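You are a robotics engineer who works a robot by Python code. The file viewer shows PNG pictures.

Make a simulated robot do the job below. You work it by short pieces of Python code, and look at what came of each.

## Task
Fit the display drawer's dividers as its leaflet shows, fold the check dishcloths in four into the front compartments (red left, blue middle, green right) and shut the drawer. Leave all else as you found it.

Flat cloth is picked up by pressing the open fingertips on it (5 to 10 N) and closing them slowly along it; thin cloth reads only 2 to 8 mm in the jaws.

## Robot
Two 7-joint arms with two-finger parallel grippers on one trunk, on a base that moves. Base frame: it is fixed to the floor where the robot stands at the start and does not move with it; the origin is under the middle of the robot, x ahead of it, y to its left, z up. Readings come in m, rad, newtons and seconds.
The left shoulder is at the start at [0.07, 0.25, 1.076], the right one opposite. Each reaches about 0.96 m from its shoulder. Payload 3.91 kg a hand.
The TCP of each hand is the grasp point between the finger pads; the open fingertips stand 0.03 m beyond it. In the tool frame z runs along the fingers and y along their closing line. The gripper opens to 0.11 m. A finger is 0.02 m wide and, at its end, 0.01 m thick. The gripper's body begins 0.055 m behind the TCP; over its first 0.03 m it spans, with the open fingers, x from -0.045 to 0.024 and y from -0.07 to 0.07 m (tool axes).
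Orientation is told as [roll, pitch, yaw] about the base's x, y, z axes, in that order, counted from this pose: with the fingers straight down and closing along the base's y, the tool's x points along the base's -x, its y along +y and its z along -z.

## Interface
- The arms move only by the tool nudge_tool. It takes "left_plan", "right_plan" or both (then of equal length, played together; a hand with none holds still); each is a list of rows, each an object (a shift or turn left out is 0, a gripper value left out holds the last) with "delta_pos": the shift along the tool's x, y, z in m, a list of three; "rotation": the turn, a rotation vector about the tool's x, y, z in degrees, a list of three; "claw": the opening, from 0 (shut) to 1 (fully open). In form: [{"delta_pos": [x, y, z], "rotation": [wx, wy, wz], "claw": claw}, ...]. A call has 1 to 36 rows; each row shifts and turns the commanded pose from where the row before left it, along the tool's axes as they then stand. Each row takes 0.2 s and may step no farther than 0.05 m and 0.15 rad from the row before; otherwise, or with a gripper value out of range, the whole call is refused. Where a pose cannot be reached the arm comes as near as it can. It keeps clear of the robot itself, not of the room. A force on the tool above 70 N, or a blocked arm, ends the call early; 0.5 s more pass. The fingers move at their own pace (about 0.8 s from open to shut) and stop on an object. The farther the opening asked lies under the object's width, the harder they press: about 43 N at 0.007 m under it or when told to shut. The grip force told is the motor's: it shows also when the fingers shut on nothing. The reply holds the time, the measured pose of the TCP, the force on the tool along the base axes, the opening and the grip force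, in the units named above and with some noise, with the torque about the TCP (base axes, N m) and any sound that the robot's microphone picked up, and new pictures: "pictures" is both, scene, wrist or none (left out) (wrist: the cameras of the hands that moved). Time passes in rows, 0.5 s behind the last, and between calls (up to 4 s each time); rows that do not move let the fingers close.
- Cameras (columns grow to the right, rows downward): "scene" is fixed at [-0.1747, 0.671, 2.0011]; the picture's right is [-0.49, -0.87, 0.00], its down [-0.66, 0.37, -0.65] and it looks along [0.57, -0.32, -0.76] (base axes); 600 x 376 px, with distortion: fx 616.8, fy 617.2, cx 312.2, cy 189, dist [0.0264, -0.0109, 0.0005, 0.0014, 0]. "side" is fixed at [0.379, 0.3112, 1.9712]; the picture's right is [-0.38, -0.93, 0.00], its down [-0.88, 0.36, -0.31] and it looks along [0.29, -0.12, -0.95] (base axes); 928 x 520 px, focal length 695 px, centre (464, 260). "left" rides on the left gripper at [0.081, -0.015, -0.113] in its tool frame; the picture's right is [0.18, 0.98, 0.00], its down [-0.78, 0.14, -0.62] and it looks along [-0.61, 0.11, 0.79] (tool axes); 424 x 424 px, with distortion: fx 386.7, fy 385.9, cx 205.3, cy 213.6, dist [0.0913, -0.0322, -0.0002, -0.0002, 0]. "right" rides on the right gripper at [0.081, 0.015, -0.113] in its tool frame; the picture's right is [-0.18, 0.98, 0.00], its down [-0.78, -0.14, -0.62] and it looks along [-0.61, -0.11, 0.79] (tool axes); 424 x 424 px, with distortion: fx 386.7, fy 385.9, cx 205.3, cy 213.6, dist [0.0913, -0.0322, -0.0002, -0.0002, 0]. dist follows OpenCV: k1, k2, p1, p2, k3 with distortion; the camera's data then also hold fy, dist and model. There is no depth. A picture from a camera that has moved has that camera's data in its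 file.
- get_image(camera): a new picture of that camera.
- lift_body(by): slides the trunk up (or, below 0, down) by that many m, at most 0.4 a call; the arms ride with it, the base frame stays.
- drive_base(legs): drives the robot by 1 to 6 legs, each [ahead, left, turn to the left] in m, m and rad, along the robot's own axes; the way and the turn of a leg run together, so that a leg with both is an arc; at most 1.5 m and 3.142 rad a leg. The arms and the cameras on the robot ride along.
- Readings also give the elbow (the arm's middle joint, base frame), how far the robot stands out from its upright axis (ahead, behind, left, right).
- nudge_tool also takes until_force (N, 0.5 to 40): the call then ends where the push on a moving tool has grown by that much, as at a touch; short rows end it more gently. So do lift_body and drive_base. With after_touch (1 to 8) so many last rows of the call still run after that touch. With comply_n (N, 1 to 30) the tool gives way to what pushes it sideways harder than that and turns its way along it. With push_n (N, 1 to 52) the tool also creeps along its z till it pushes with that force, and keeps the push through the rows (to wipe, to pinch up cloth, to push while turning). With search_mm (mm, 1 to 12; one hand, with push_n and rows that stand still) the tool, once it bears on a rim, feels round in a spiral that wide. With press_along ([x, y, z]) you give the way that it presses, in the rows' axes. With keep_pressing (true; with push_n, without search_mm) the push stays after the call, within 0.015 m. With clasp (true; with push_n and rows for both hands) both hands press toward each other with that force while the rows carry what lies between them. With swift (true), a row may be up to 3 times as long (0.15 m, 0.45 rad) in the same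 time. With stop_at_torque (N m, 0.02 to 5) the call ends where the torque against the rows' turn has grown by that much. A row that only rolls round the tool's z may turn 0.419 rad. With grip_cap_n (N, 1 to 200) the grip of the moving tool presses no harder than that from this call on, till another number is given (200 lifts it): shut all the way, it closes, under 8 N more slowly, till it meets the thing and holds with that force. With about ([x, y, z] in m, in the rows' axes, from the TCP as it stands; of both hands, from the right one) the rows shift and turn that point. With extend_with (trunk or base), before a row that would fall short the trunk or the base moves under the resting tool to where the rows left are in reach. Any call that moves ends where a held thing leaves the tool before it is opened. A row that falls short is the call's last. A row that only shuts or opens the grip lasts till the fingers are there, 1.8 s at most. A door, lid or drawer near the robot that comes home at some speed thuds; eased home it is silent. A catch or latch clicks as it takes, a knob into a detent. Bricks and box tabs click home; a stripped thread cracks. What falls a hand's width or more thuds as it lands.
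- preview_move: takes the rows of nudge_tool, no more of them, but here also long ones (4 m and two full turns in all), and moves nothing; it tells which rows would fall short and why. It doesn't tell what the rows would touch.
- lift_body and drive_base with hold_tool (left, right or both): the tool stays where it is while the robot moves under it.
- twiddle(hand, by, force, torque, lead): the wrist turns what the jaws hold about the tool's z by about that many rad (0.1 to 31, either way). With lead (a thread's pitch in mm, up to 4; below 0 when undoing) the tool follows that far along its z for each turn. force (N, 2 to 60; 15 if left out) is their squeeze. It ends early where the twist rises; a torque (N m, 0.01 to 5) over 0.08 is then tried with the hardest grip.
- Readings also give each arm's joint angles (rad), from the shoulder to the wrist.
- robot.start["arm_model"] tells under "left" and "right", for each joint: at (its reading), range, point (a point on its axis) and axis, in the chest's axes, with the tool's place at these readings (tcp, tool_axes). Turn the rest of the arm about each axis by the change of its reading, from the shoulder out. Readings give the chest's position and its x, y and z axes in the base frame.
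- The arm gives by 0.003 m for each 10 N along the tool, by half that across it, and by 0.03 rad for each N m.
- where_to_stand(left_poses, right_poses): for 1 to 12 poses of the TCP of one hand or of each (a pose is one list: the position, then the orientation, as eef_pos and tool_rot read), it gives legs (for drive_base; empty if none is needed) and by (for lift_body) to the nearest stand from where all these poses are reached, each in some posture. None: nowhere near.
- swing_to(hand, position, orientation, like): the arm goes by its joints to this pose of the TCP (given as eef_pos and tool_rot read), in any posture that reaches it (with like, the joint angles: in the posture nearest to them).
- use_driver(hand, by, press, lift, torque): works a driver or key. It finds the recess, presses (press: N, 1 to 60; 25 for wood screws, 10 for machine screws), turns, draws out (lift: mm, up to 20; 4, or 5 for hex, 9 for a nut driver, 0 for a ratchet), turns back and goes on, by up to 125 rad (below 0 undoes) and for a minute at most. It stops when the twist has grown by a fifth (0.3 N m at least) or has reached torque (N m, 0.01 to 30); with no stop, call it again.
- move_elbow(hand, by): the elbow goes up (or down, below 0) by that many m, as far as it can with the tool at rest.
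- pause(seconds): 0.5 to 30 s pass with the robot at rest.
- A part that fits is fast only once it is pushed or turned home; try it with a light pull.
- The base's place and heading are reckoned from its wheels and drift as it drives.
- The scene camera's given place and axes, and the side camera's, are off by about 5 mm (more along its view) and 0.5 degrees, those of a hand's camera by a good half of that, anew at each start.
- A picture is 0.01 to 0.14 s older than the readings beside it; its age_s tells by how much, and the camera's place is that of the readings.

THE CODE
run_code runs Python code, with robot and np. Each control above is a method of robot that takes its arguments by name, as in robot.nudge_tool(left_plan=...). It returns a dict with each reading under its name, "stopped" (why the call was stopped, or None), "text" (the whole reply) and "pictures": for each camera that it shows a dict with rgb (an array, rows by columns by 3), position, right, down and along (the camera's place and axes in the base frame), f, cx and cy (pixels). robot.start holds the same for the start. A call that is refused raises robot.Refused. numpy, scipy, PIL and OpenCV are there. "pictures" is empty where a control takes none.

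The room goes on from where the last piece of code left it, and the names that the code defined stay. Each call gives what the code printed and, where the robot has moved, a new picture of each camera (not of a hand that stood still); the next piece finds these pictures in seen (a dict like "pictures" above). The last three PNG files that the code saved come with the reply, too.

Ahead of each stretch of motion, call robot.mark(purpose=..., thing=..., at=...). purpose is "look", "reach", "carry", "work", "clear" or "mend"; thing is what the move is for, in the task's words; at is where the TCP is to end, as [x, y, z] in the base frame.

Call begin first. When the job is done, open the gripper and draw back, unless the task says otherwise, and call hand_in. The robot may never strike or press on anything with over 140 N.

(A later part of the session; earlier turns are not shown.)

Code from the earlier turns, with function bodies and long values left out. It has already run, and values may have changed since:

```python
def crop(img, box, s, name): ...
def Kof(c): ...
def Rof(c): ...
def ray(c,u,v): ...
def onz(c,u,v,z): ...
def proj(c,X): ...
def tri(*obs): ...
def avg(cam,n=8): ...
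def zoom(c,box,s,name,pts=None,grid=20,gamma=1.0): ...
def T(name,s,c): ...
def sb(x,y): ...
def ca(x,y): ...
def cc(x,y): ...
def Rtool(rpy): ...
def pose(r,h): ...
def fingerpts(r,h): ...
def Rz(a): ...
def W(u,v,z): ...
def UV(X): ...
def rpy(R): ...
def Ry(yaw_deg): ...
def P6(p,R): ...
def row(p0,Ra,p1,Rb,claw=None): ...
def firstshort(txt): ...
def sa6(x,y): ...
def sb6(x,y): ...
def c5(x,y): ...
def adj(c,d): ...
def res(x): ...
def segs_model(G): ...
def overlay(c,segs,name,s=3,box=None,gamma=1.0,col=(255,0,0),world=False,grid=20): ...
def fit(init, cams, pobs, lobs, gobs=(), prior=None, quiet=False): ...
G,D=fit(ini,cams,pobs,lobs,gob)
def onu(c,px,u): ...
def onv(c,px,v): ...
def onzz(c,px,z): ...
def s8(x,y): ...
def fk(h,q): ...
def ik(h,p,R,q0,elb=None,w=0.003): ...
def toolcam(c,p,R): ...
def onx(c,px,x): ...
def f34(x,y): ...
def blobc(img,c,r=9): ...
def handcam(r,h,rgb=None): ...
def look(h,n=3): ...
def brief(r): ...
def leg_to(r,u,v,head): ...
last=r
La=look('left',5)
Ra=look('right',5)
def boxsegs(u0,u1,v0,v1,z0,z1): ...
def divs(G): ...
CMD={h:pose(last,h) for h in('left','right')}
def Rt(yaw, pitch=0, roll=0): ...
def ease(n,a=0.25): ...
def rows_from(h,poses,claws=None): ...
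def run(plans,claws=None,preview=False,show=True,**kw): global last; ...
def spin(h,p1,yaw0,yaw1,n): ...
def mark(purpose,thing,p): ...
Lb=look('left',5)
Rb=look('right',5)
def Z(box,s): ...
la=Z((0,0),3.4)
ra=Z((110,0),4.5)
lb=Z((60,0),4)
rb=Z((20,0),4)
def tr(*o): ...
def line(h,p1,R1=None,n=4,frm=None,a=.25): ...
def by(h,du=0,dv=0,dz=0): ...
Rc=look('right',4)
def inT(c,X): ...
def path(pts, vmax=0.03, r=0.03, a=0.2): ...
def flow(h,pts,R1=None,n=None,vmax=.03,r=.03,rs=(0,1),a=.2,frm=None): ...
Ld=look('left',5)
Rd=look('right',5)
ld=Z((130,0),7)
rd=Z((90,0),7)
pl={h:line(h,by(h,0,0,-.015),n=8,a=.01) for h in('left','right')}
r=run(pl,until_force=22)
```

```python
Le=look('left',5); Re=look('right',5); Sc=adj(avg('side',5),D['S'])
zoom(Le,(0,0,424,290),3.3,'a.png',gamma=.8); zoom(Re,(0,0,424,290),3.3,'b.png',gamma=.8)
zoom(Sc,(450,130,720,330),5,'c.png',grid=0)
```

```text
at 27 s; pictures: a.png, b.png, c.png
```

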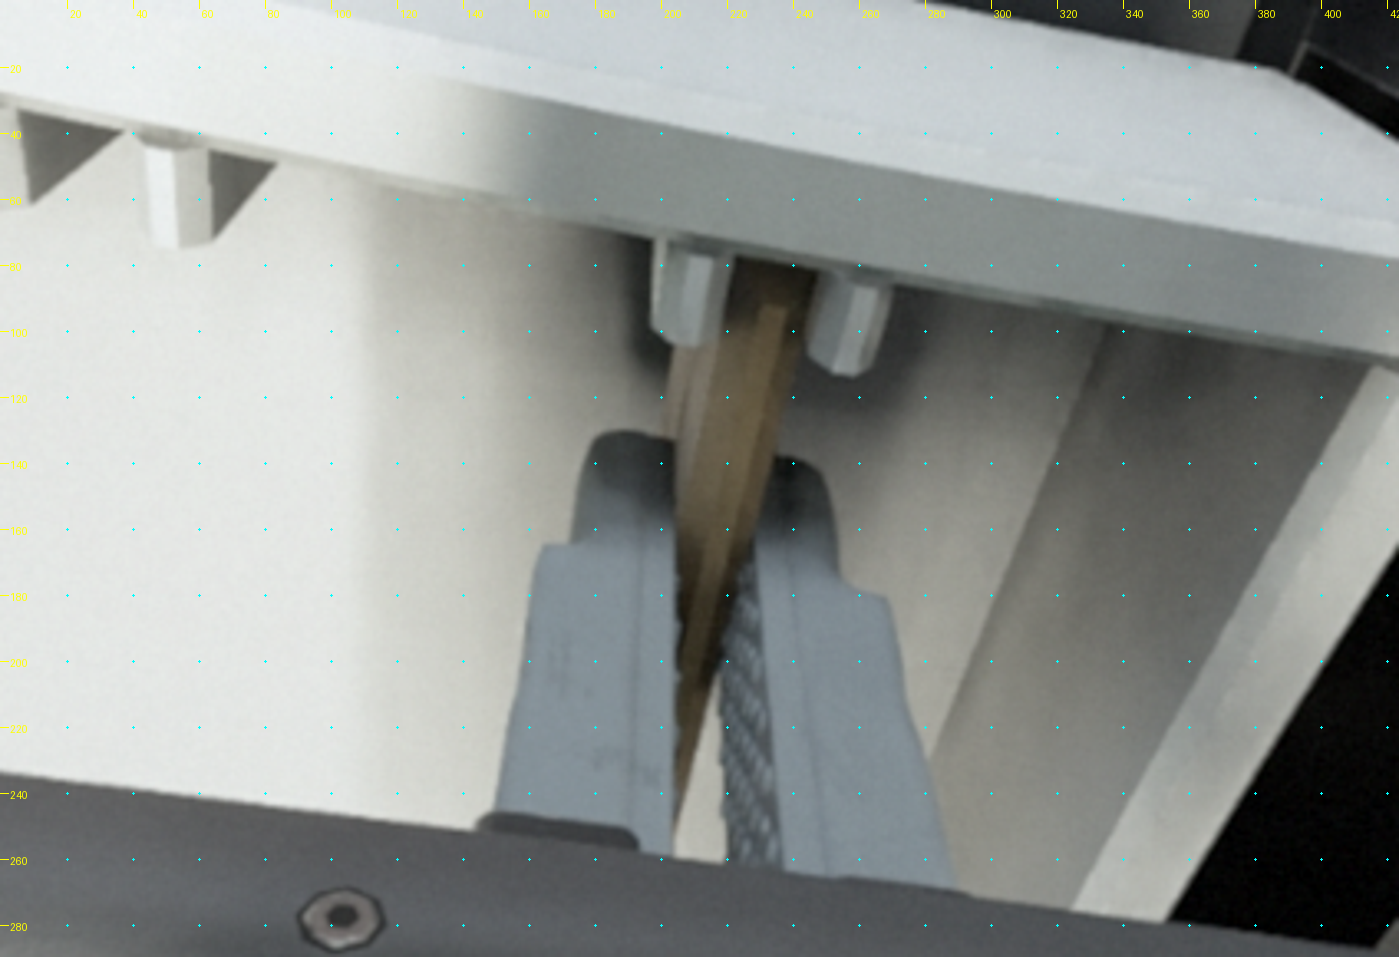

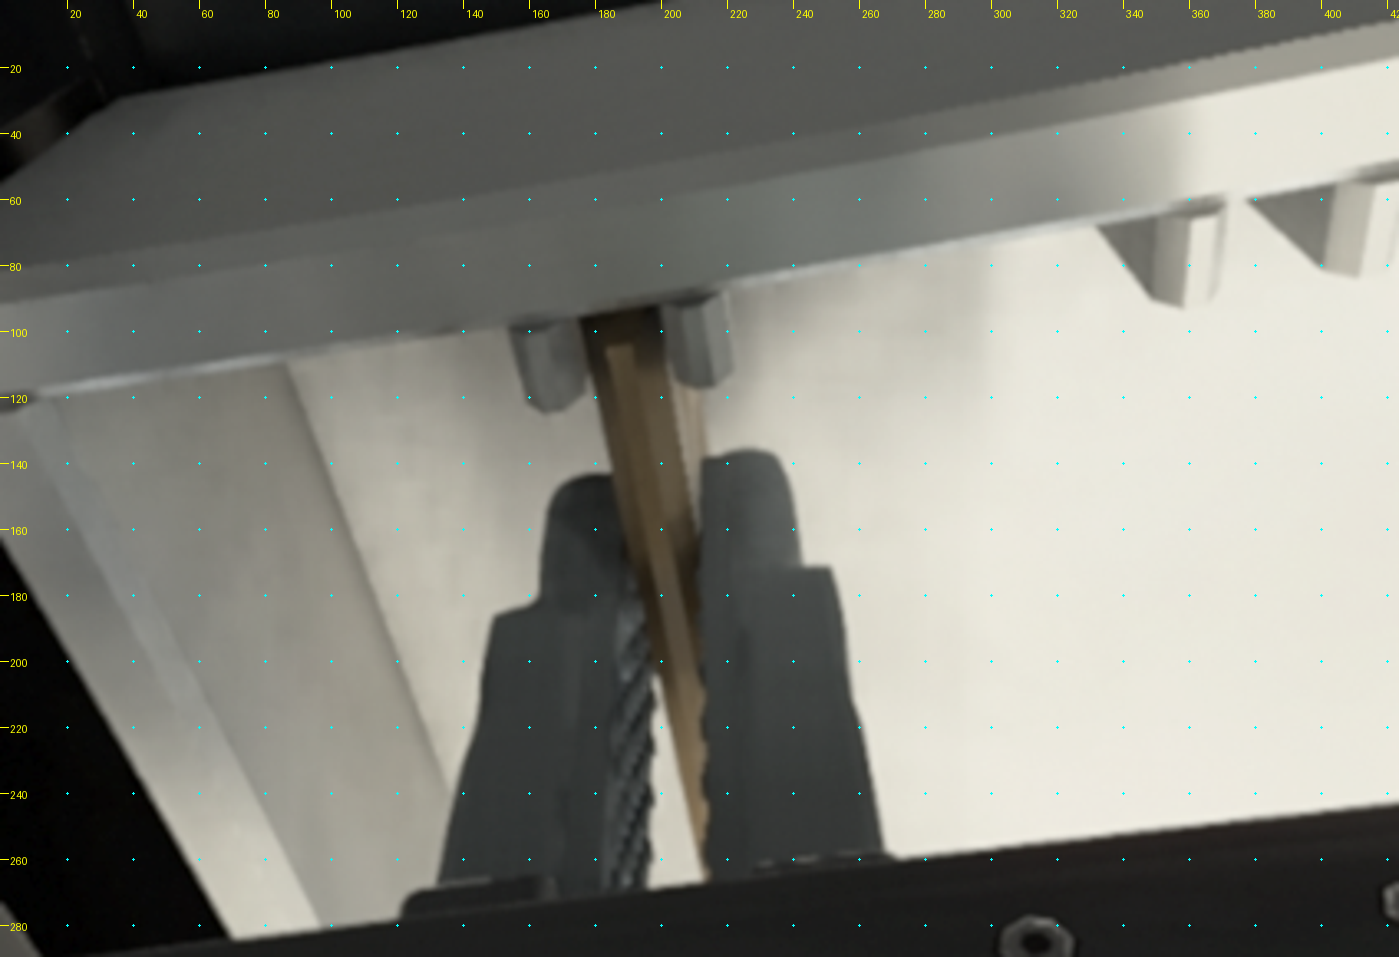

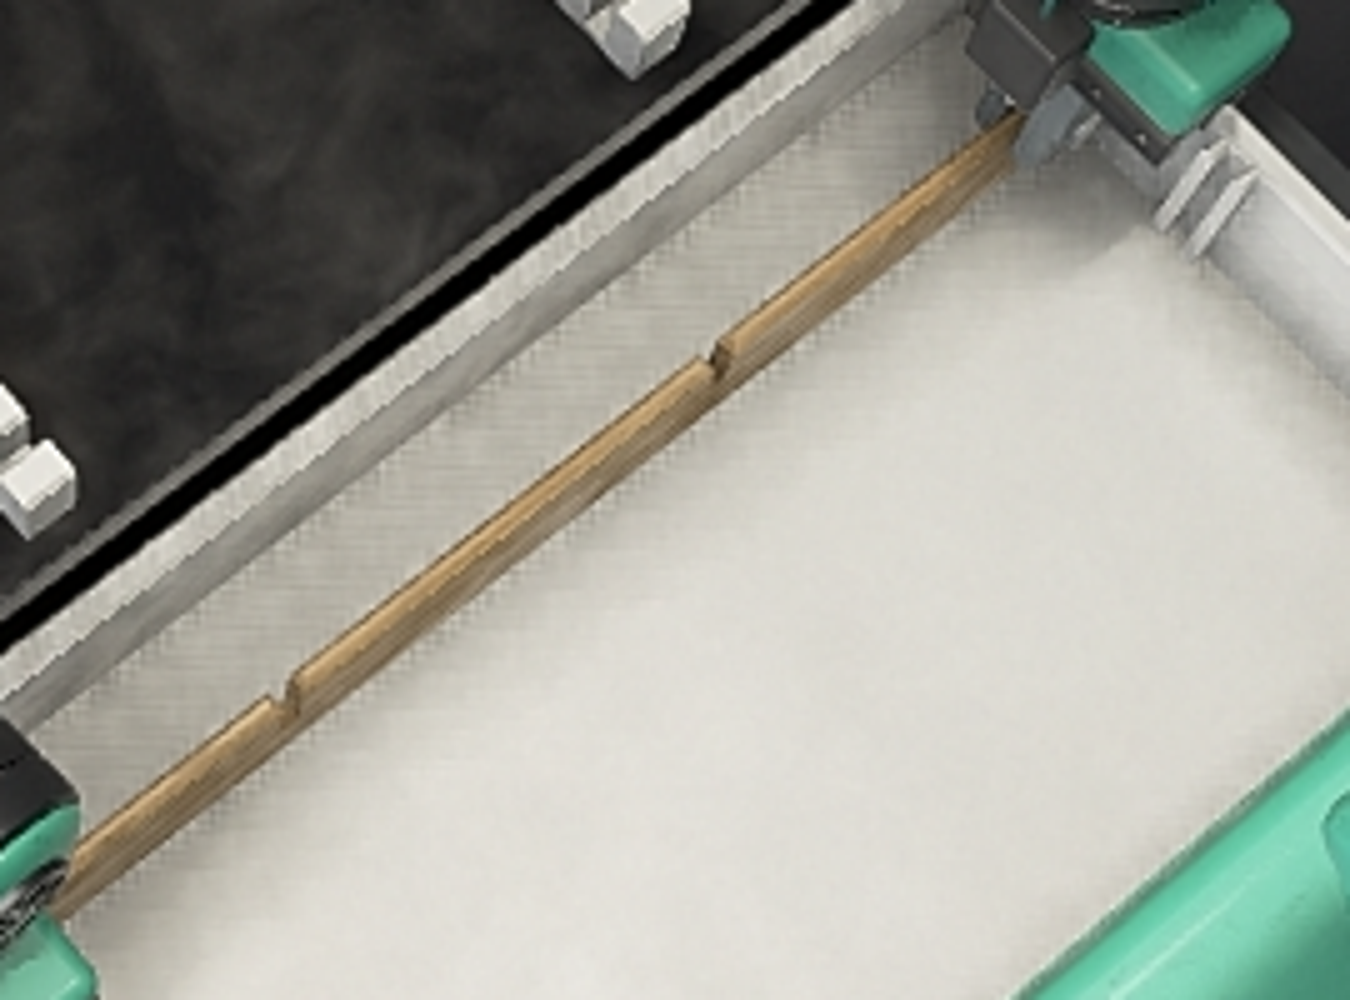

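```python
print('L2 left bot front',onzz(Lb,lb(1283,163),.9205),onzz(La,la(798,338),.9205))
print('L2 right bot front',onzz(Rb,rb(106,169),.92),onzz(Ra,ra(279,481),.92), onzz(Rc,(17,67),.92))
le=Z((0,0),3.3)
print('front slot L',[onzz(Le,le(*p),.872) for p in[(162,200),(703,290),(865,320)]],'R',[onzz(Re,le(*p),.872) for p in[(1203,250),(1385,225),(697,340),(535,365)]])
RT={'left':Rt(-90),'right':Rt(90)}
tg={'left':W(1.0118,.066,1.03),'right':W(1.0065,-.4275,1.03)}
pl={}
for h in tg:
    p=CMD[h][0]; u=UV(p)
    pl[h]=[CMD[h]]*2+flow(h,[W(u[0],u[1],1.035),tg[h]],R1=RT[h],n=18,r=.07)
cl={h:[.028/.11]+[None]*19 for h in pl}
print([UV(p) for p,_ in pl['left']]); run(pl,cl,preview=True)
```

```text
L2 left bot front [1.0066 0.1054 0.9205] [1.0091 0.1066 0.9205]
L2 right bot front [ 1.0011 -0.464   0.92  ] [ 1.0027 -0.4655  0.92  ] [ 1.0015 -0.4636  0.92  ]
front slot L [array([0.6177, 0.1039, 0.872 ]), array([0.6642, 0.1049, 0.872 ]), array([0.6792, 0.1048, 0.872 ])] R [array([ 0.6161, -0.4593,  0.872 ]), array([ 0.6007, -0.4585,  0.872 ]), array([ 0.6627, -0.4592,  0.872 ]), array([ 0.6787, -0.4593,  0.872 ])]
[array([0.6711, 0.0669, 0.8741]), array([0.6711, 0.0669, 0.8741]), array([0.6711, 0.0669, 0.8822]), array([0.6711, 0.0669, 0.8957]), array([0.6711, 0.0669, 0.9182]), array([0.6711, 0.0669, 0.9496]), array([0.6723, 0.0669, 0.9819]), array([0.6841, 0.0669, 1.0116]), array([0.7101, 0.0668, 1.0299]), array([0.7421, 0.0667, 1.034 ]), array([0.7745, 0.0666, 1.0335]), array([0.8068, 0.0666, 1.033 ]), array([0.8392, 0.0665, 1.0325]), array([0.8716, 0.0664, 1.0321]), array([0.9039, 0.0663, 1.0316]), array([0.9363, 0.0662, 1.0311]), array([0.9678, 0.0661, 1.0306]), array([0.9902, 0.0661, 1.0303]), array([1.0037, 0.066 , 1.0301]), array([1.0118, 0.066 , 1.03  ])]
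every row is in reach
at 27 s; pictures: scene, side
```

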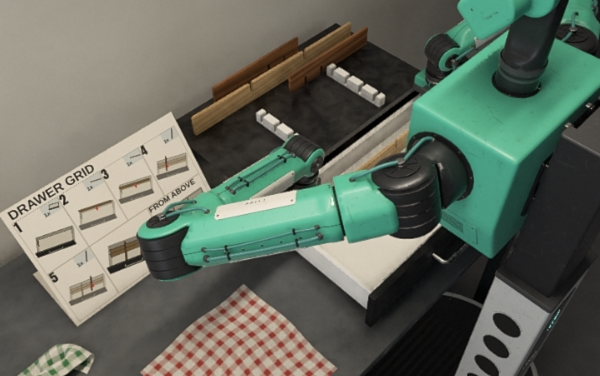

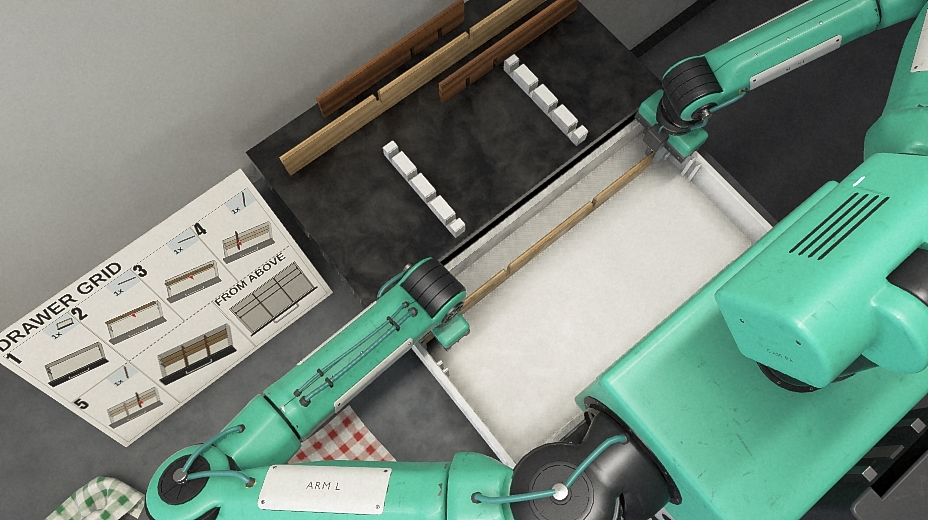

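```python
mark('reach','second long divider',tg['left'])
r=run(pl,cl)
Lb2=look('left',5); Rb2=look('right',5); Sd=adj(avg('side',6),D['S']); Cd=adj(avg('scene',8),D['C'])
zoom(Lb2,(60,0,400,270),4,'a.png',gamma=.8); zoom(Rb2,(20,0,360,270),4,'b.png',gamma=.8)
zoom(Cd,(260,100,420,260),8,'c.png',grid=0)
```

```text
t 32.1 stopped None
left uvz [1.0113 0.0681 1.0301] rpy [  0.    -0.17 -89.9 ] F [ 0.2 -0.2  0.2] T [0.02 0.01 0.  ] w 0.0283 g 0.0 q [ 1.56  0.53 -1.58  1.3   1.57 -1.56 -0.8 ]
right uvz [ 1.0055 -0.4268  1.0288] rpy [ 0.29 -0.11 89.9 ] F [-0.1  0.1  0.3] T [-0.02 -0.01  0.01] w 0.0283 g 0.1 q [ 1.71  0.69 -1.83  1.31 -1.42  1.43  2.17]
{"left joints allow a turn about the tool's z of": [2.094, -3.84], "right joints allow a turn about the tool's z of": [0.873, -5.061]}
at 32 s; pictures: scene, right, left, side, a.png, b.png, c.png
```

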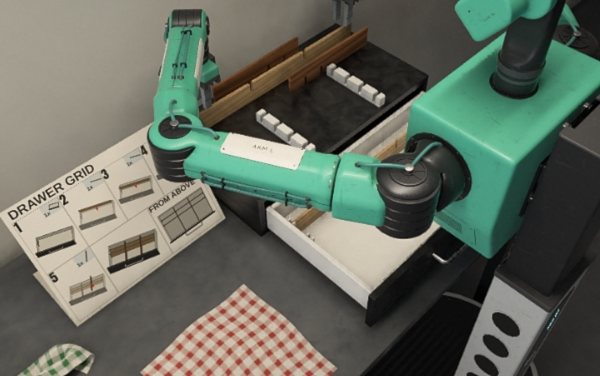

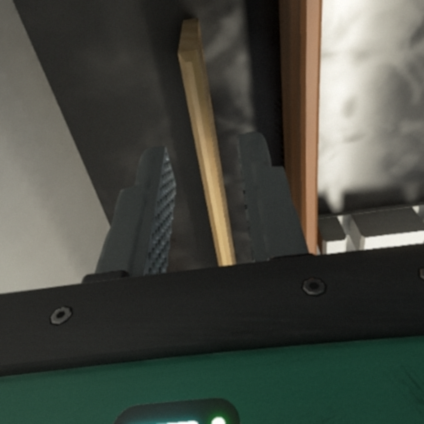

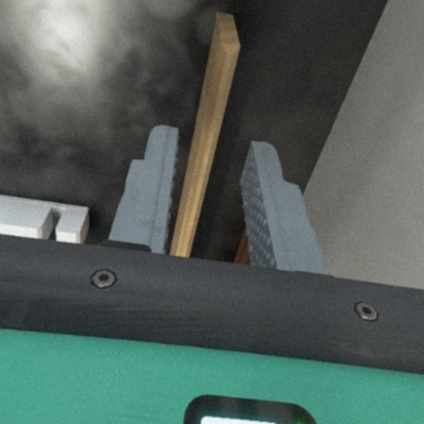

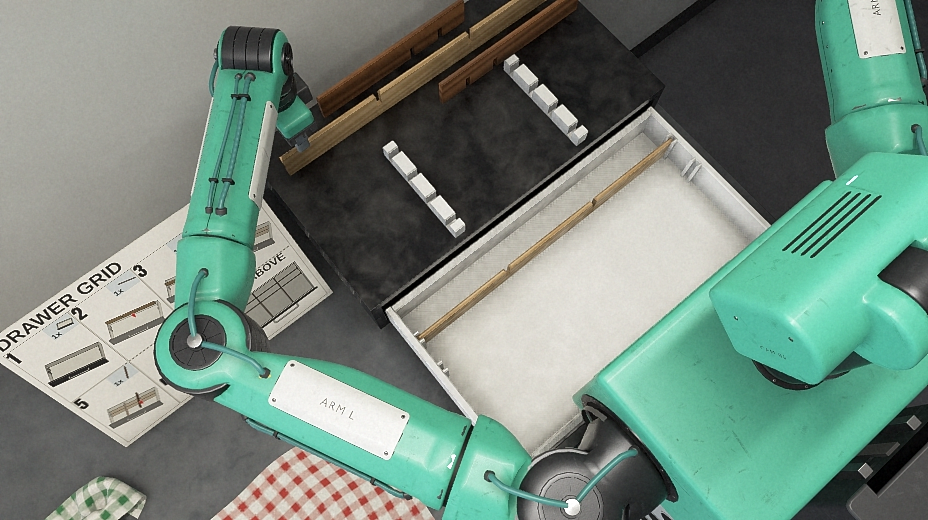

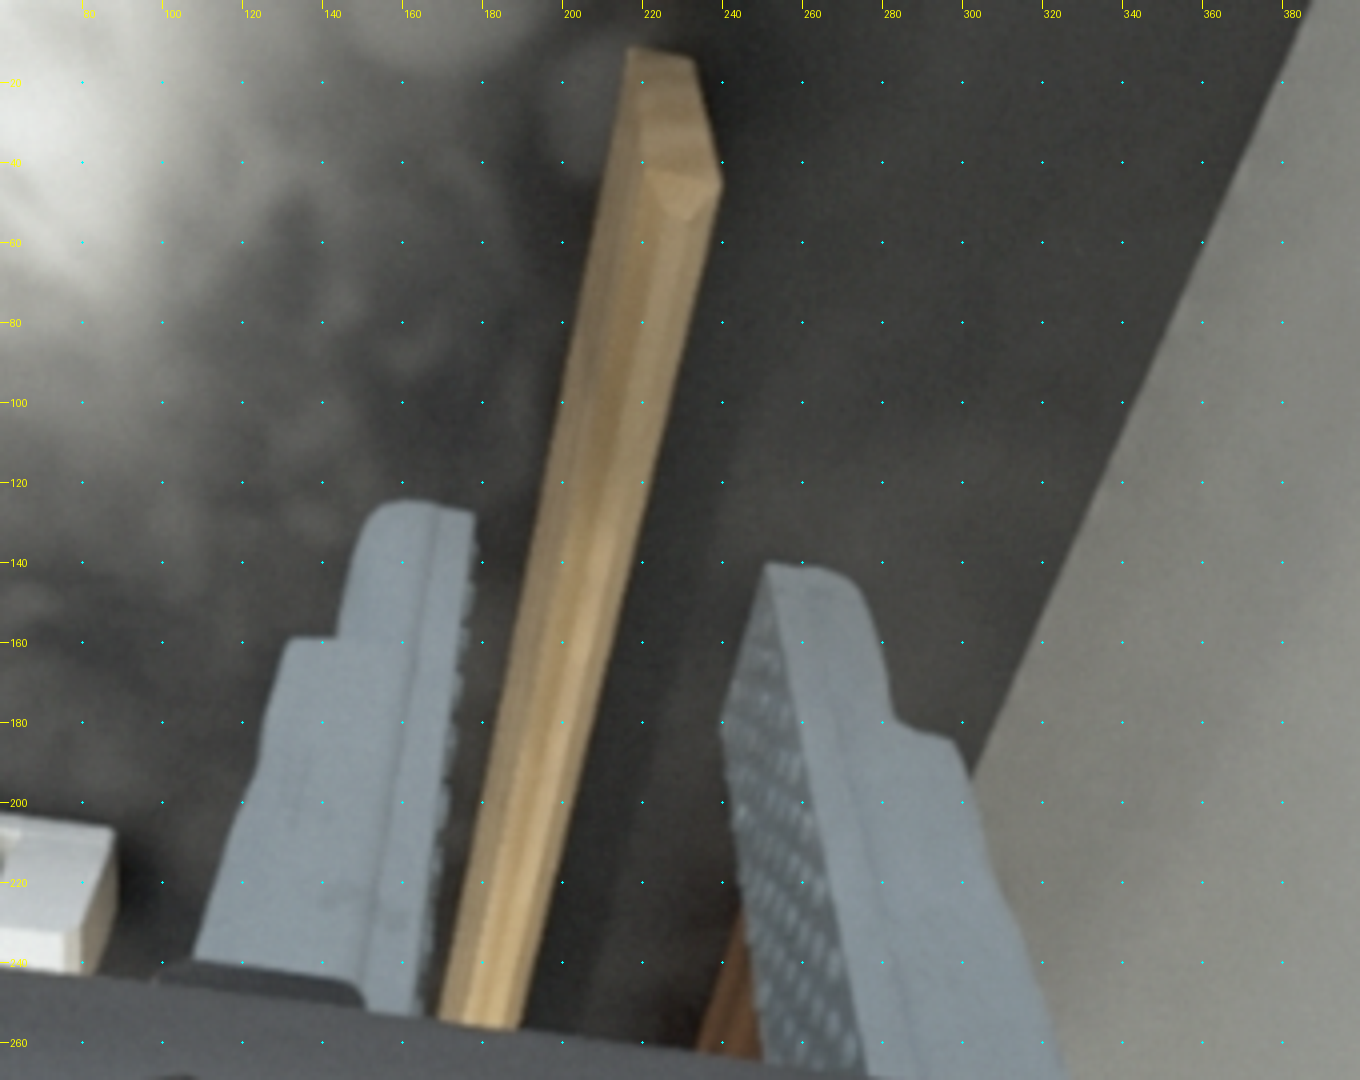

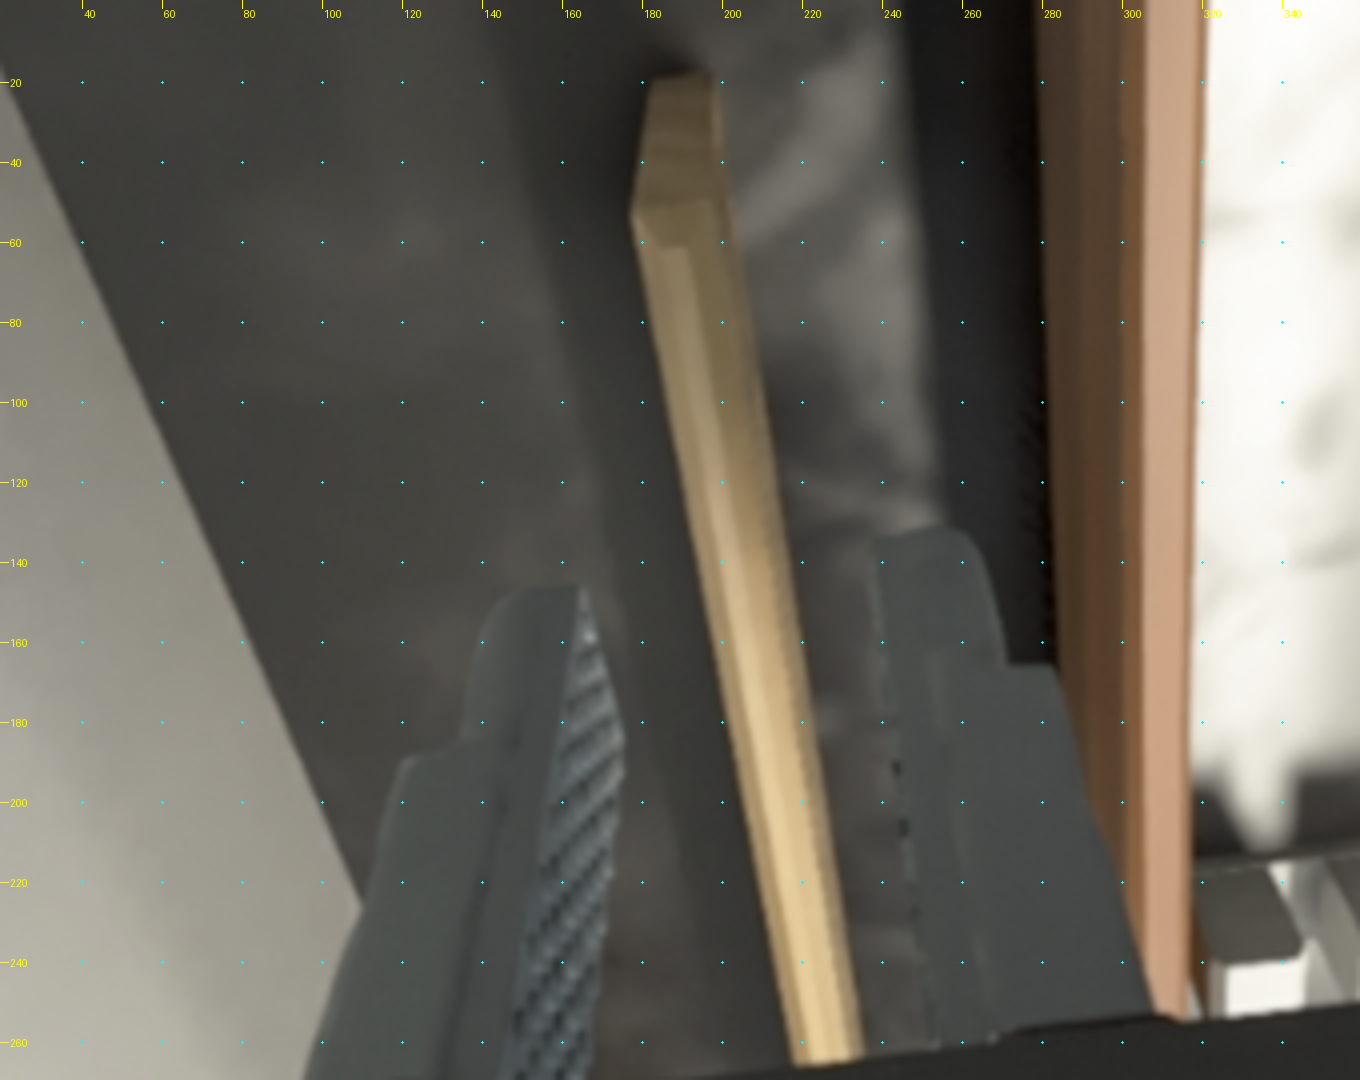

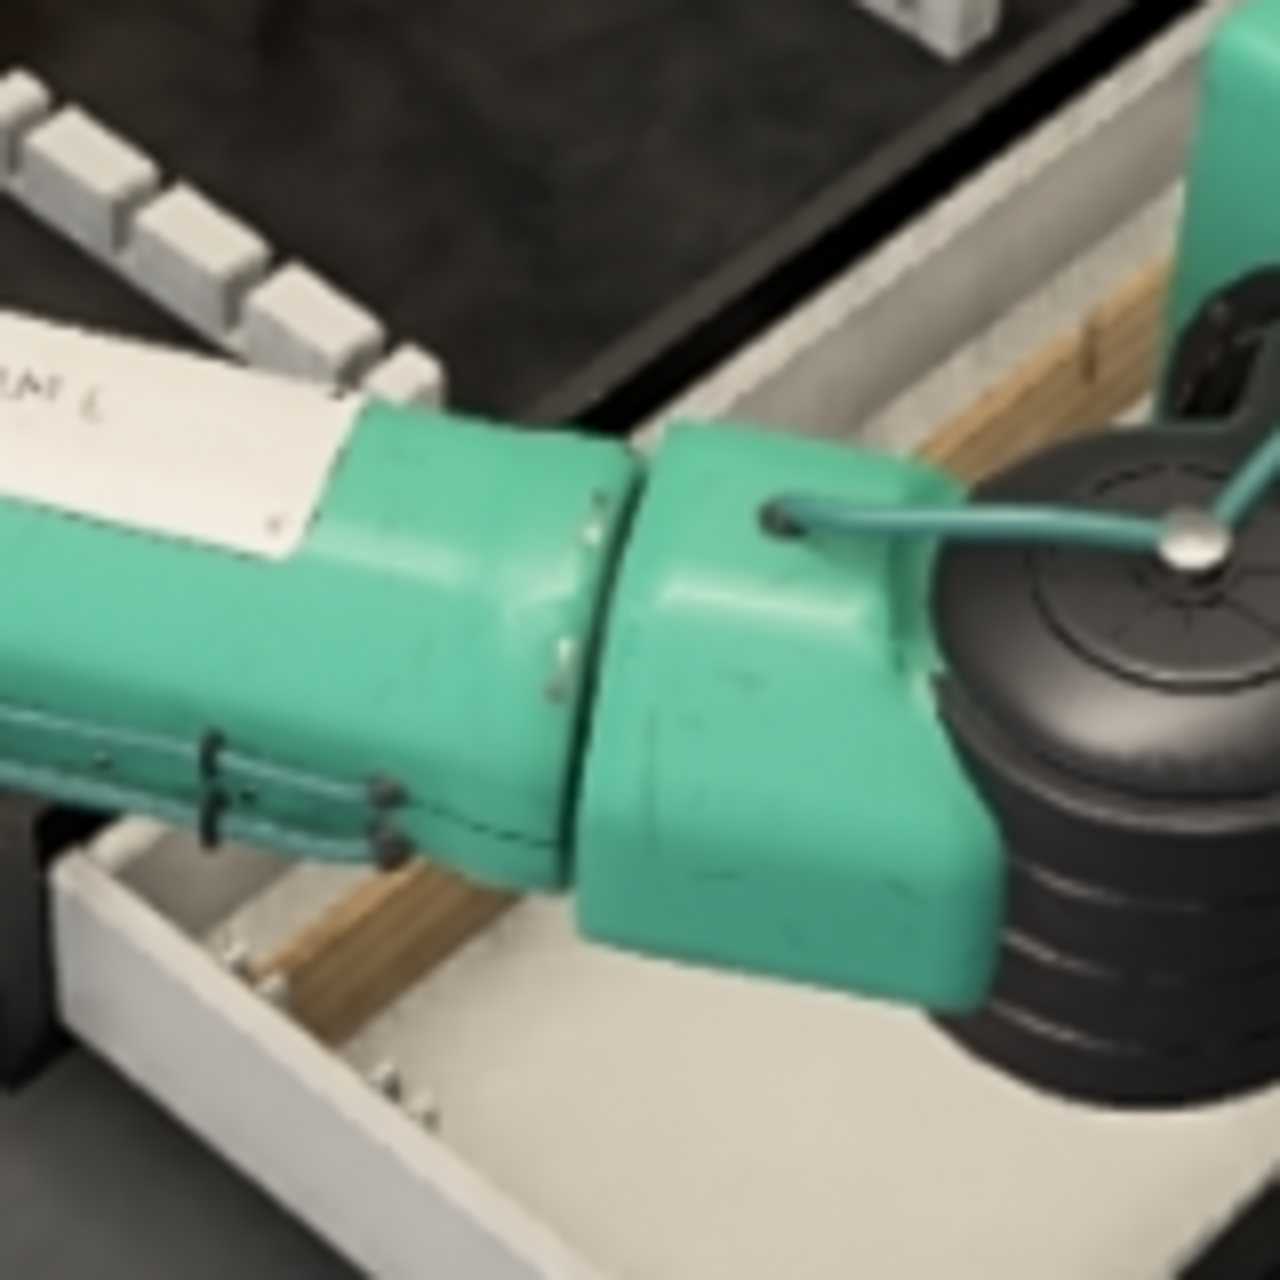

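```python
print([onzz(Lb2,lb(*p),.9795) for p in[(644,168),(723,183)]],[onzz(Rb2,rb(*p),.977) for p in[(710,197),(630,210)]])
def sync(r=None):
    r=r or last
    for h in CMD: CMD[h]=pose(r,h)
a=np.mean([onzz(Lb2,lb(*p),.9795) for p in[(644,168),(723,183)]],0); b=np.mean([onzz(Rb2,rb(*p),.977) for p in[(710,197),(630,210)]],0)
sync()
tg={'left':W(a[0]-.0005,a[1]-.039,.985),'right':W(b[0]+.0005,b[1]+.037,.986)}
RG={'left':Rt(-90.6),'right':Rt(89.4)}
pl={h:line(h,tg[h],RG[h],n=5) for h in tg}
for h in pl: pl[h]+= [pl[h][-1]]*3
mark('reach','second long divider',tg['left'])
r=run(pl,{h:[None]*6+[0,0] for h in pl})
Lc2=look('left',4); Rc2=look('right',4)
zoom(Lc2,(120,0,320,270),4,'a.png'); zoom(Rc2,(100,0,300,270),4,'b.png')
```

```text
[array([1.0079, 0.1066, 0.9795]), array([1.0158, 0.1066, 0.9795])] [array([ 1.0009, -0.465 ,  0.977 ]), array([ 1.0091, -0.4652,  0.977 ])]
t 34.1 stopped None
left uvz [1.0111 0.0675 0.9851] rpy [ -0.11  -0.11 -90.58] F [0.2 0.3 0.3] T [ 0.02  0.07 -0.08] w 0.0074 g 42.8 q [ 1.5   0.53 -1.58  1.28  1.52 -1.5  -0.82]
right uvz [ 1.0054 -0.4289  0.9863] rpy [-0.23 -0.11 89.27] F [-0.2 -1.   0.8] T [ 0.08 -0.04 -0.12] w 0.0074 g 42.8 q [ 1.65  0.69 -1.85  1.31 -1.45  1.36  2.18]
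{"left joints allow a turn about the tool's z of": [2.094, -3.84], "right joints allow a turn about the tool's z of": [0.873, -5.061]}
at 34 s; pictures: scene, right, left, side, a.png, b.png
```

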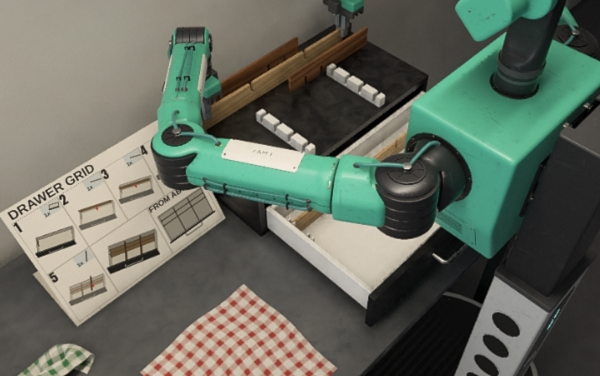

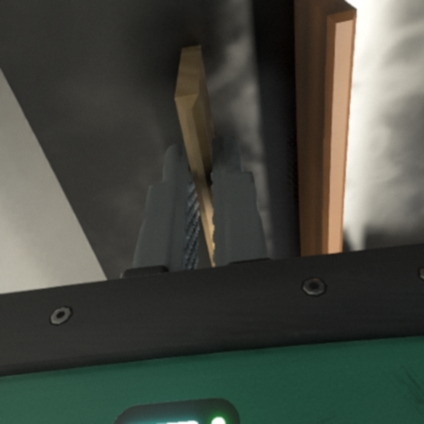

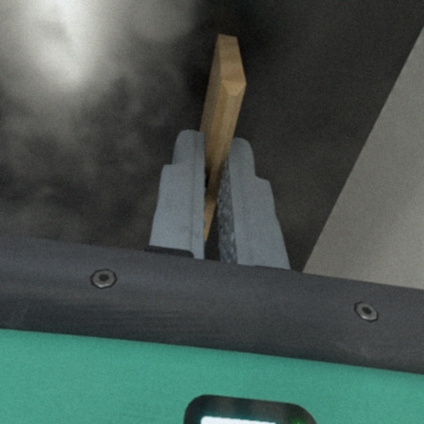

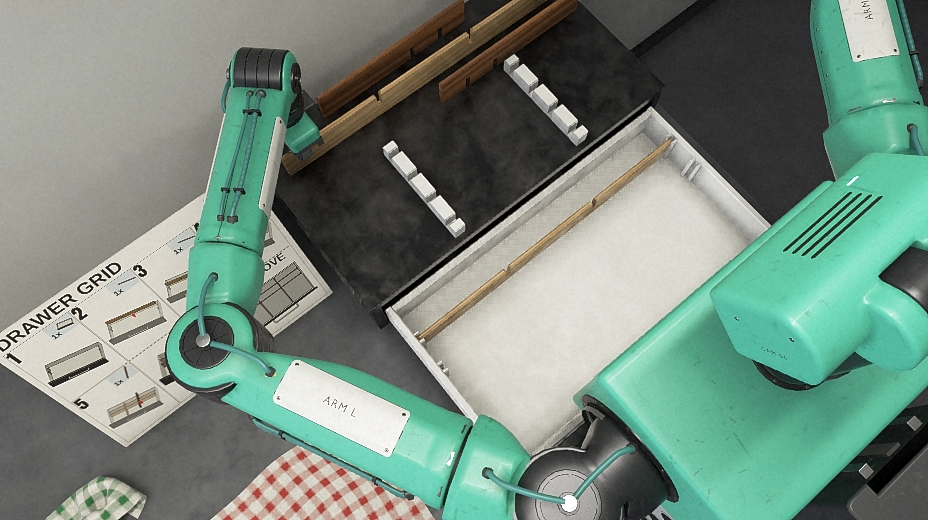

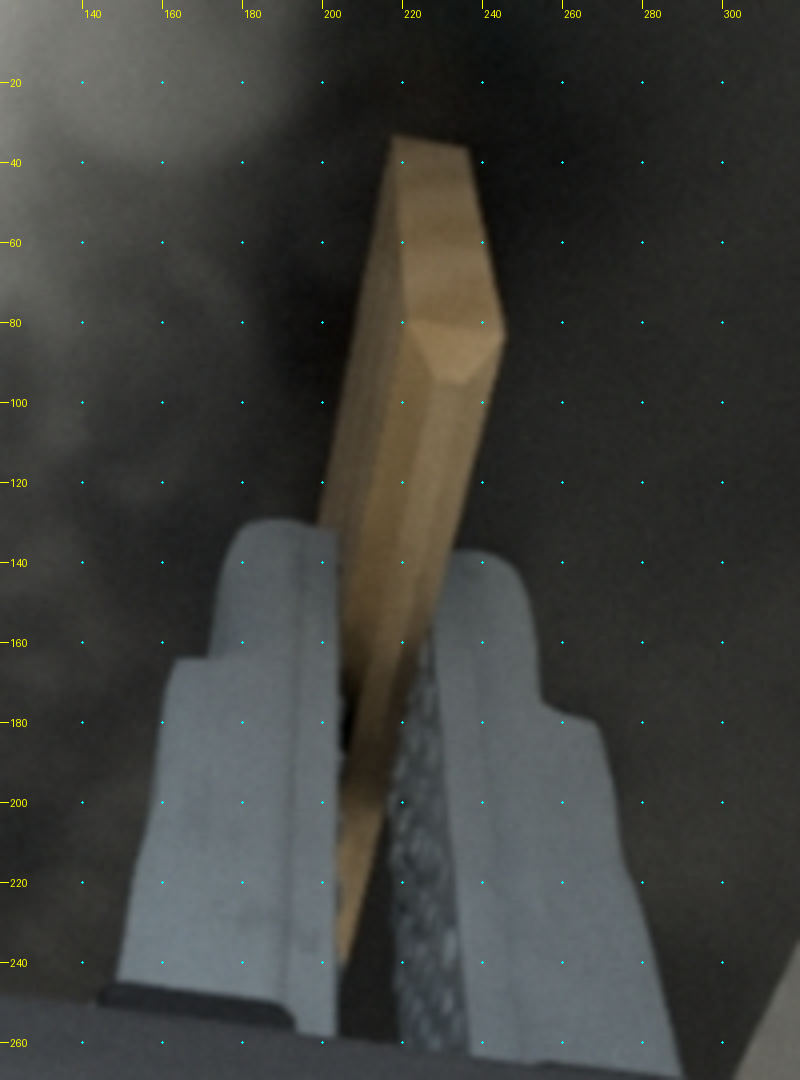

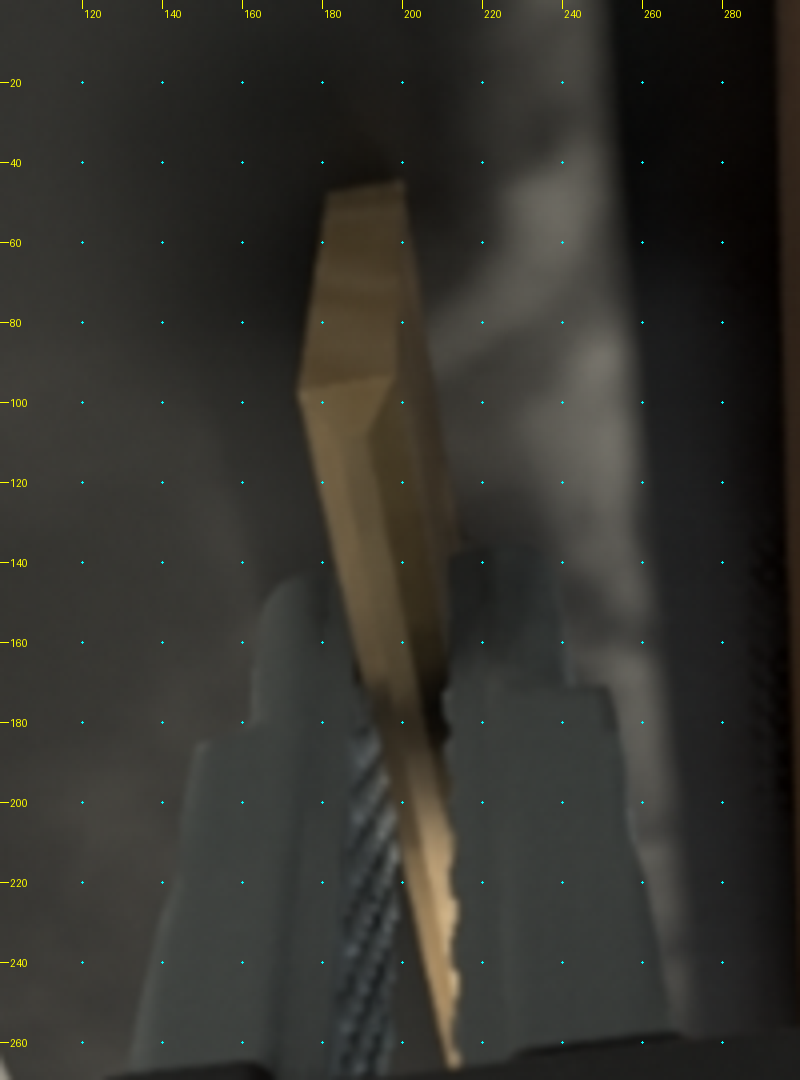

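```python
sync()
RG={'left':Rt(-90.2),'right':Rt(89.7)}
tg={'left':W(.6103,.0675,.958),'right':W(.6088,-.4289,.9592)}
def l2path():
    pl={}
    for h in tg:
        up=by(h,0,0,.10); mid=CMD[h][0]*.25+tg[h]*.75; mid[2]=up[2]-.035; over=tg[h].copy(); over[2]+=.07
        pl[h]=flow(h,[up,over,tg[h]],R1=RG[h],n=26,r=.03,rs=(.2,.8))
    return pl
pl=l2path(); print([UV(p)[[0,2]] for p,_ in pl['left']])
run({h:pl[h]+line(h,tg[h]-[0,0,.085],n=4,frm=pl[h][-1]) for h in pl},preview=True)
```

```text
[array([1.0111, 0.9916]), array([1.0111, 0.9992]), array([1.0111, 1.0117]), array([1.0111, 1.0293]), array([1.0111, 1.052 ]), array([1.0039, 1.0763]), array([0.979 , 1.0805]), array([0.9531, 1.0768]), array([0.9272, 1.0732]), array([0.9014, 1.0695]), array([0.8755, 1.0658]), array([0.8496, 1.0621]), array([0.8237, 1.0584]), array([0.7978, 1.0547]), array([0.772, 1.051]), array([0.7461, 1.0473]), array([0.7202, 1.0437]), array([0.6943, 1.04  ]), array([0.6684, 1.0363]), array([0.6426, 1.0326]), array([0.6189, 1.0227]), array([0.6106, 1.0022]), array([0.6103, 0.9846]), array([0.6103, 0.9721]), array([0.6103, 0.9645]), array([0.6103, 0.958 ])]
left hand would fall short: row 21, 22 (row 21: joint 4 at its end (1 is at the shoulder); short by 0.026 m and 0.0 rad; another posture of the arm reaches the last pose; with extend_with the robot looks for a place from which the rows are in reach)
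right hand would fall short: row 21, 22 (row 21: joint 4 at its end (1 is at the shoulder); short by 0.027 m and 0.0 rad; another posture of the arm reaches the last pose; with extend_with the robot looks for a place from which the rows are in reach)
at 34 s; pictures: scene, side
```

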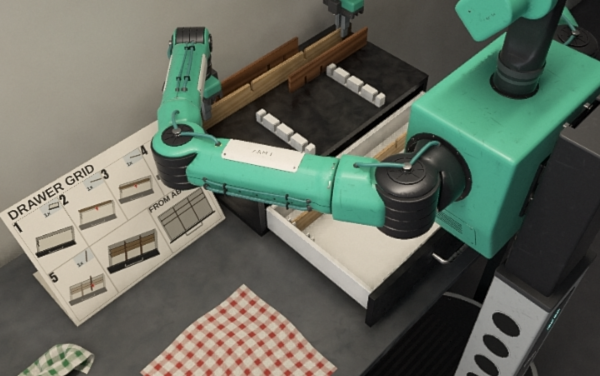

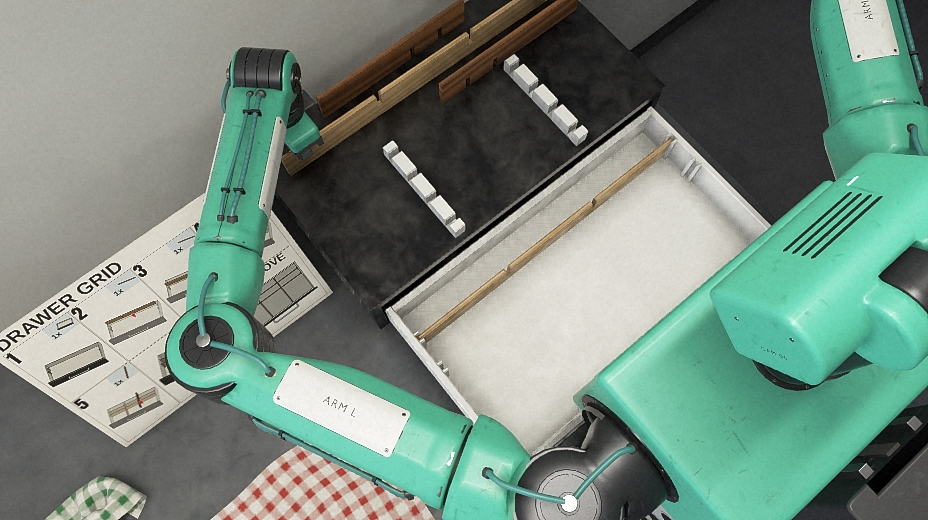

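```python
mark('carry','second long divider',tg['left'])
r=robot.lift_body(by=.10); last=r; brief(r); sync()
pl={}
for h in tg:
    u=UV(CMD[h][0]); t=UV(tg[h])
    pl[h]=flow(h,[W(.92,u[1],u[2]-.005),W(t[0],t[1],t[2]+.055),tg[h]],R1=RG[h],n=20,r=.035,rs=(.1,.8))
rr=run({h:pl[h]+line(h,tg[h]-[0,0,.085],n=4,frm=pl[h][-1]) for h in pl},preview=True)
if 'every row' in rr['text']:
    r=run(pl)
    Ld2=look('left',5); Rd2=look('right',5)
    zoom(Ld2,(180,0,400,150),6.4,'a.png',grid=10); zoom(Rd2,(20,0,240,150),6.4,'b.png',grid=10)
```

```text
t 35.9 stopped None
left uvz [1.0121 0.0674 1.0834] rpy [ -0.17  -0.11 -90.58] F [-0.   1.4 -0.8] T [ 0.    0.08 -0.11] w 0.0074 g 42.7 q [ 1.5   0.53 -1.59  1.28  1.53 -1.49 -0.82]
right uvz [ 1.0066 -0.4287  1.0847] rpy [-0.23 -0.11 89.27] F [ 0.6 -1.5 -0.7] T [ 0.1  -0.02 -0.13] w 0.0074 g 42.7 q [ 1.65  0.69 -1.85  1.31 -1.46  1.36  2.18]
every row is in reach
t 40.4 stopped None
left uvz [0.6084 0.0656 0.958 ] rpy [  0.17  -0.4  -90.3 ] F [-0.9 -3.9  0.1] T [-0.34  0.13 -0.25] w 0.0074 g 43.1 q [ 1.18  0.91 -1.86  2.44  0.94 -1.39  0.05]
right uvz [ 0.6068 -0.43    0.961 ] rpy [-0.29  0.57 89.78] F [ 1.   3.9 -1.4] T [ 0.01 -0.1  -0.25] w 0.0074 g 43.0 q [ 1.39  1.27 -2.09  2.45 -2.18  1.21  2.88]
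{"left joints allow a turn about the tool's z of": [3.316, -3.142], "right joints allow a turn about the tool's z of": [0.175, -5.934]}
at 40 s; pictures: scene, right, left, side, a.png, b.png
```

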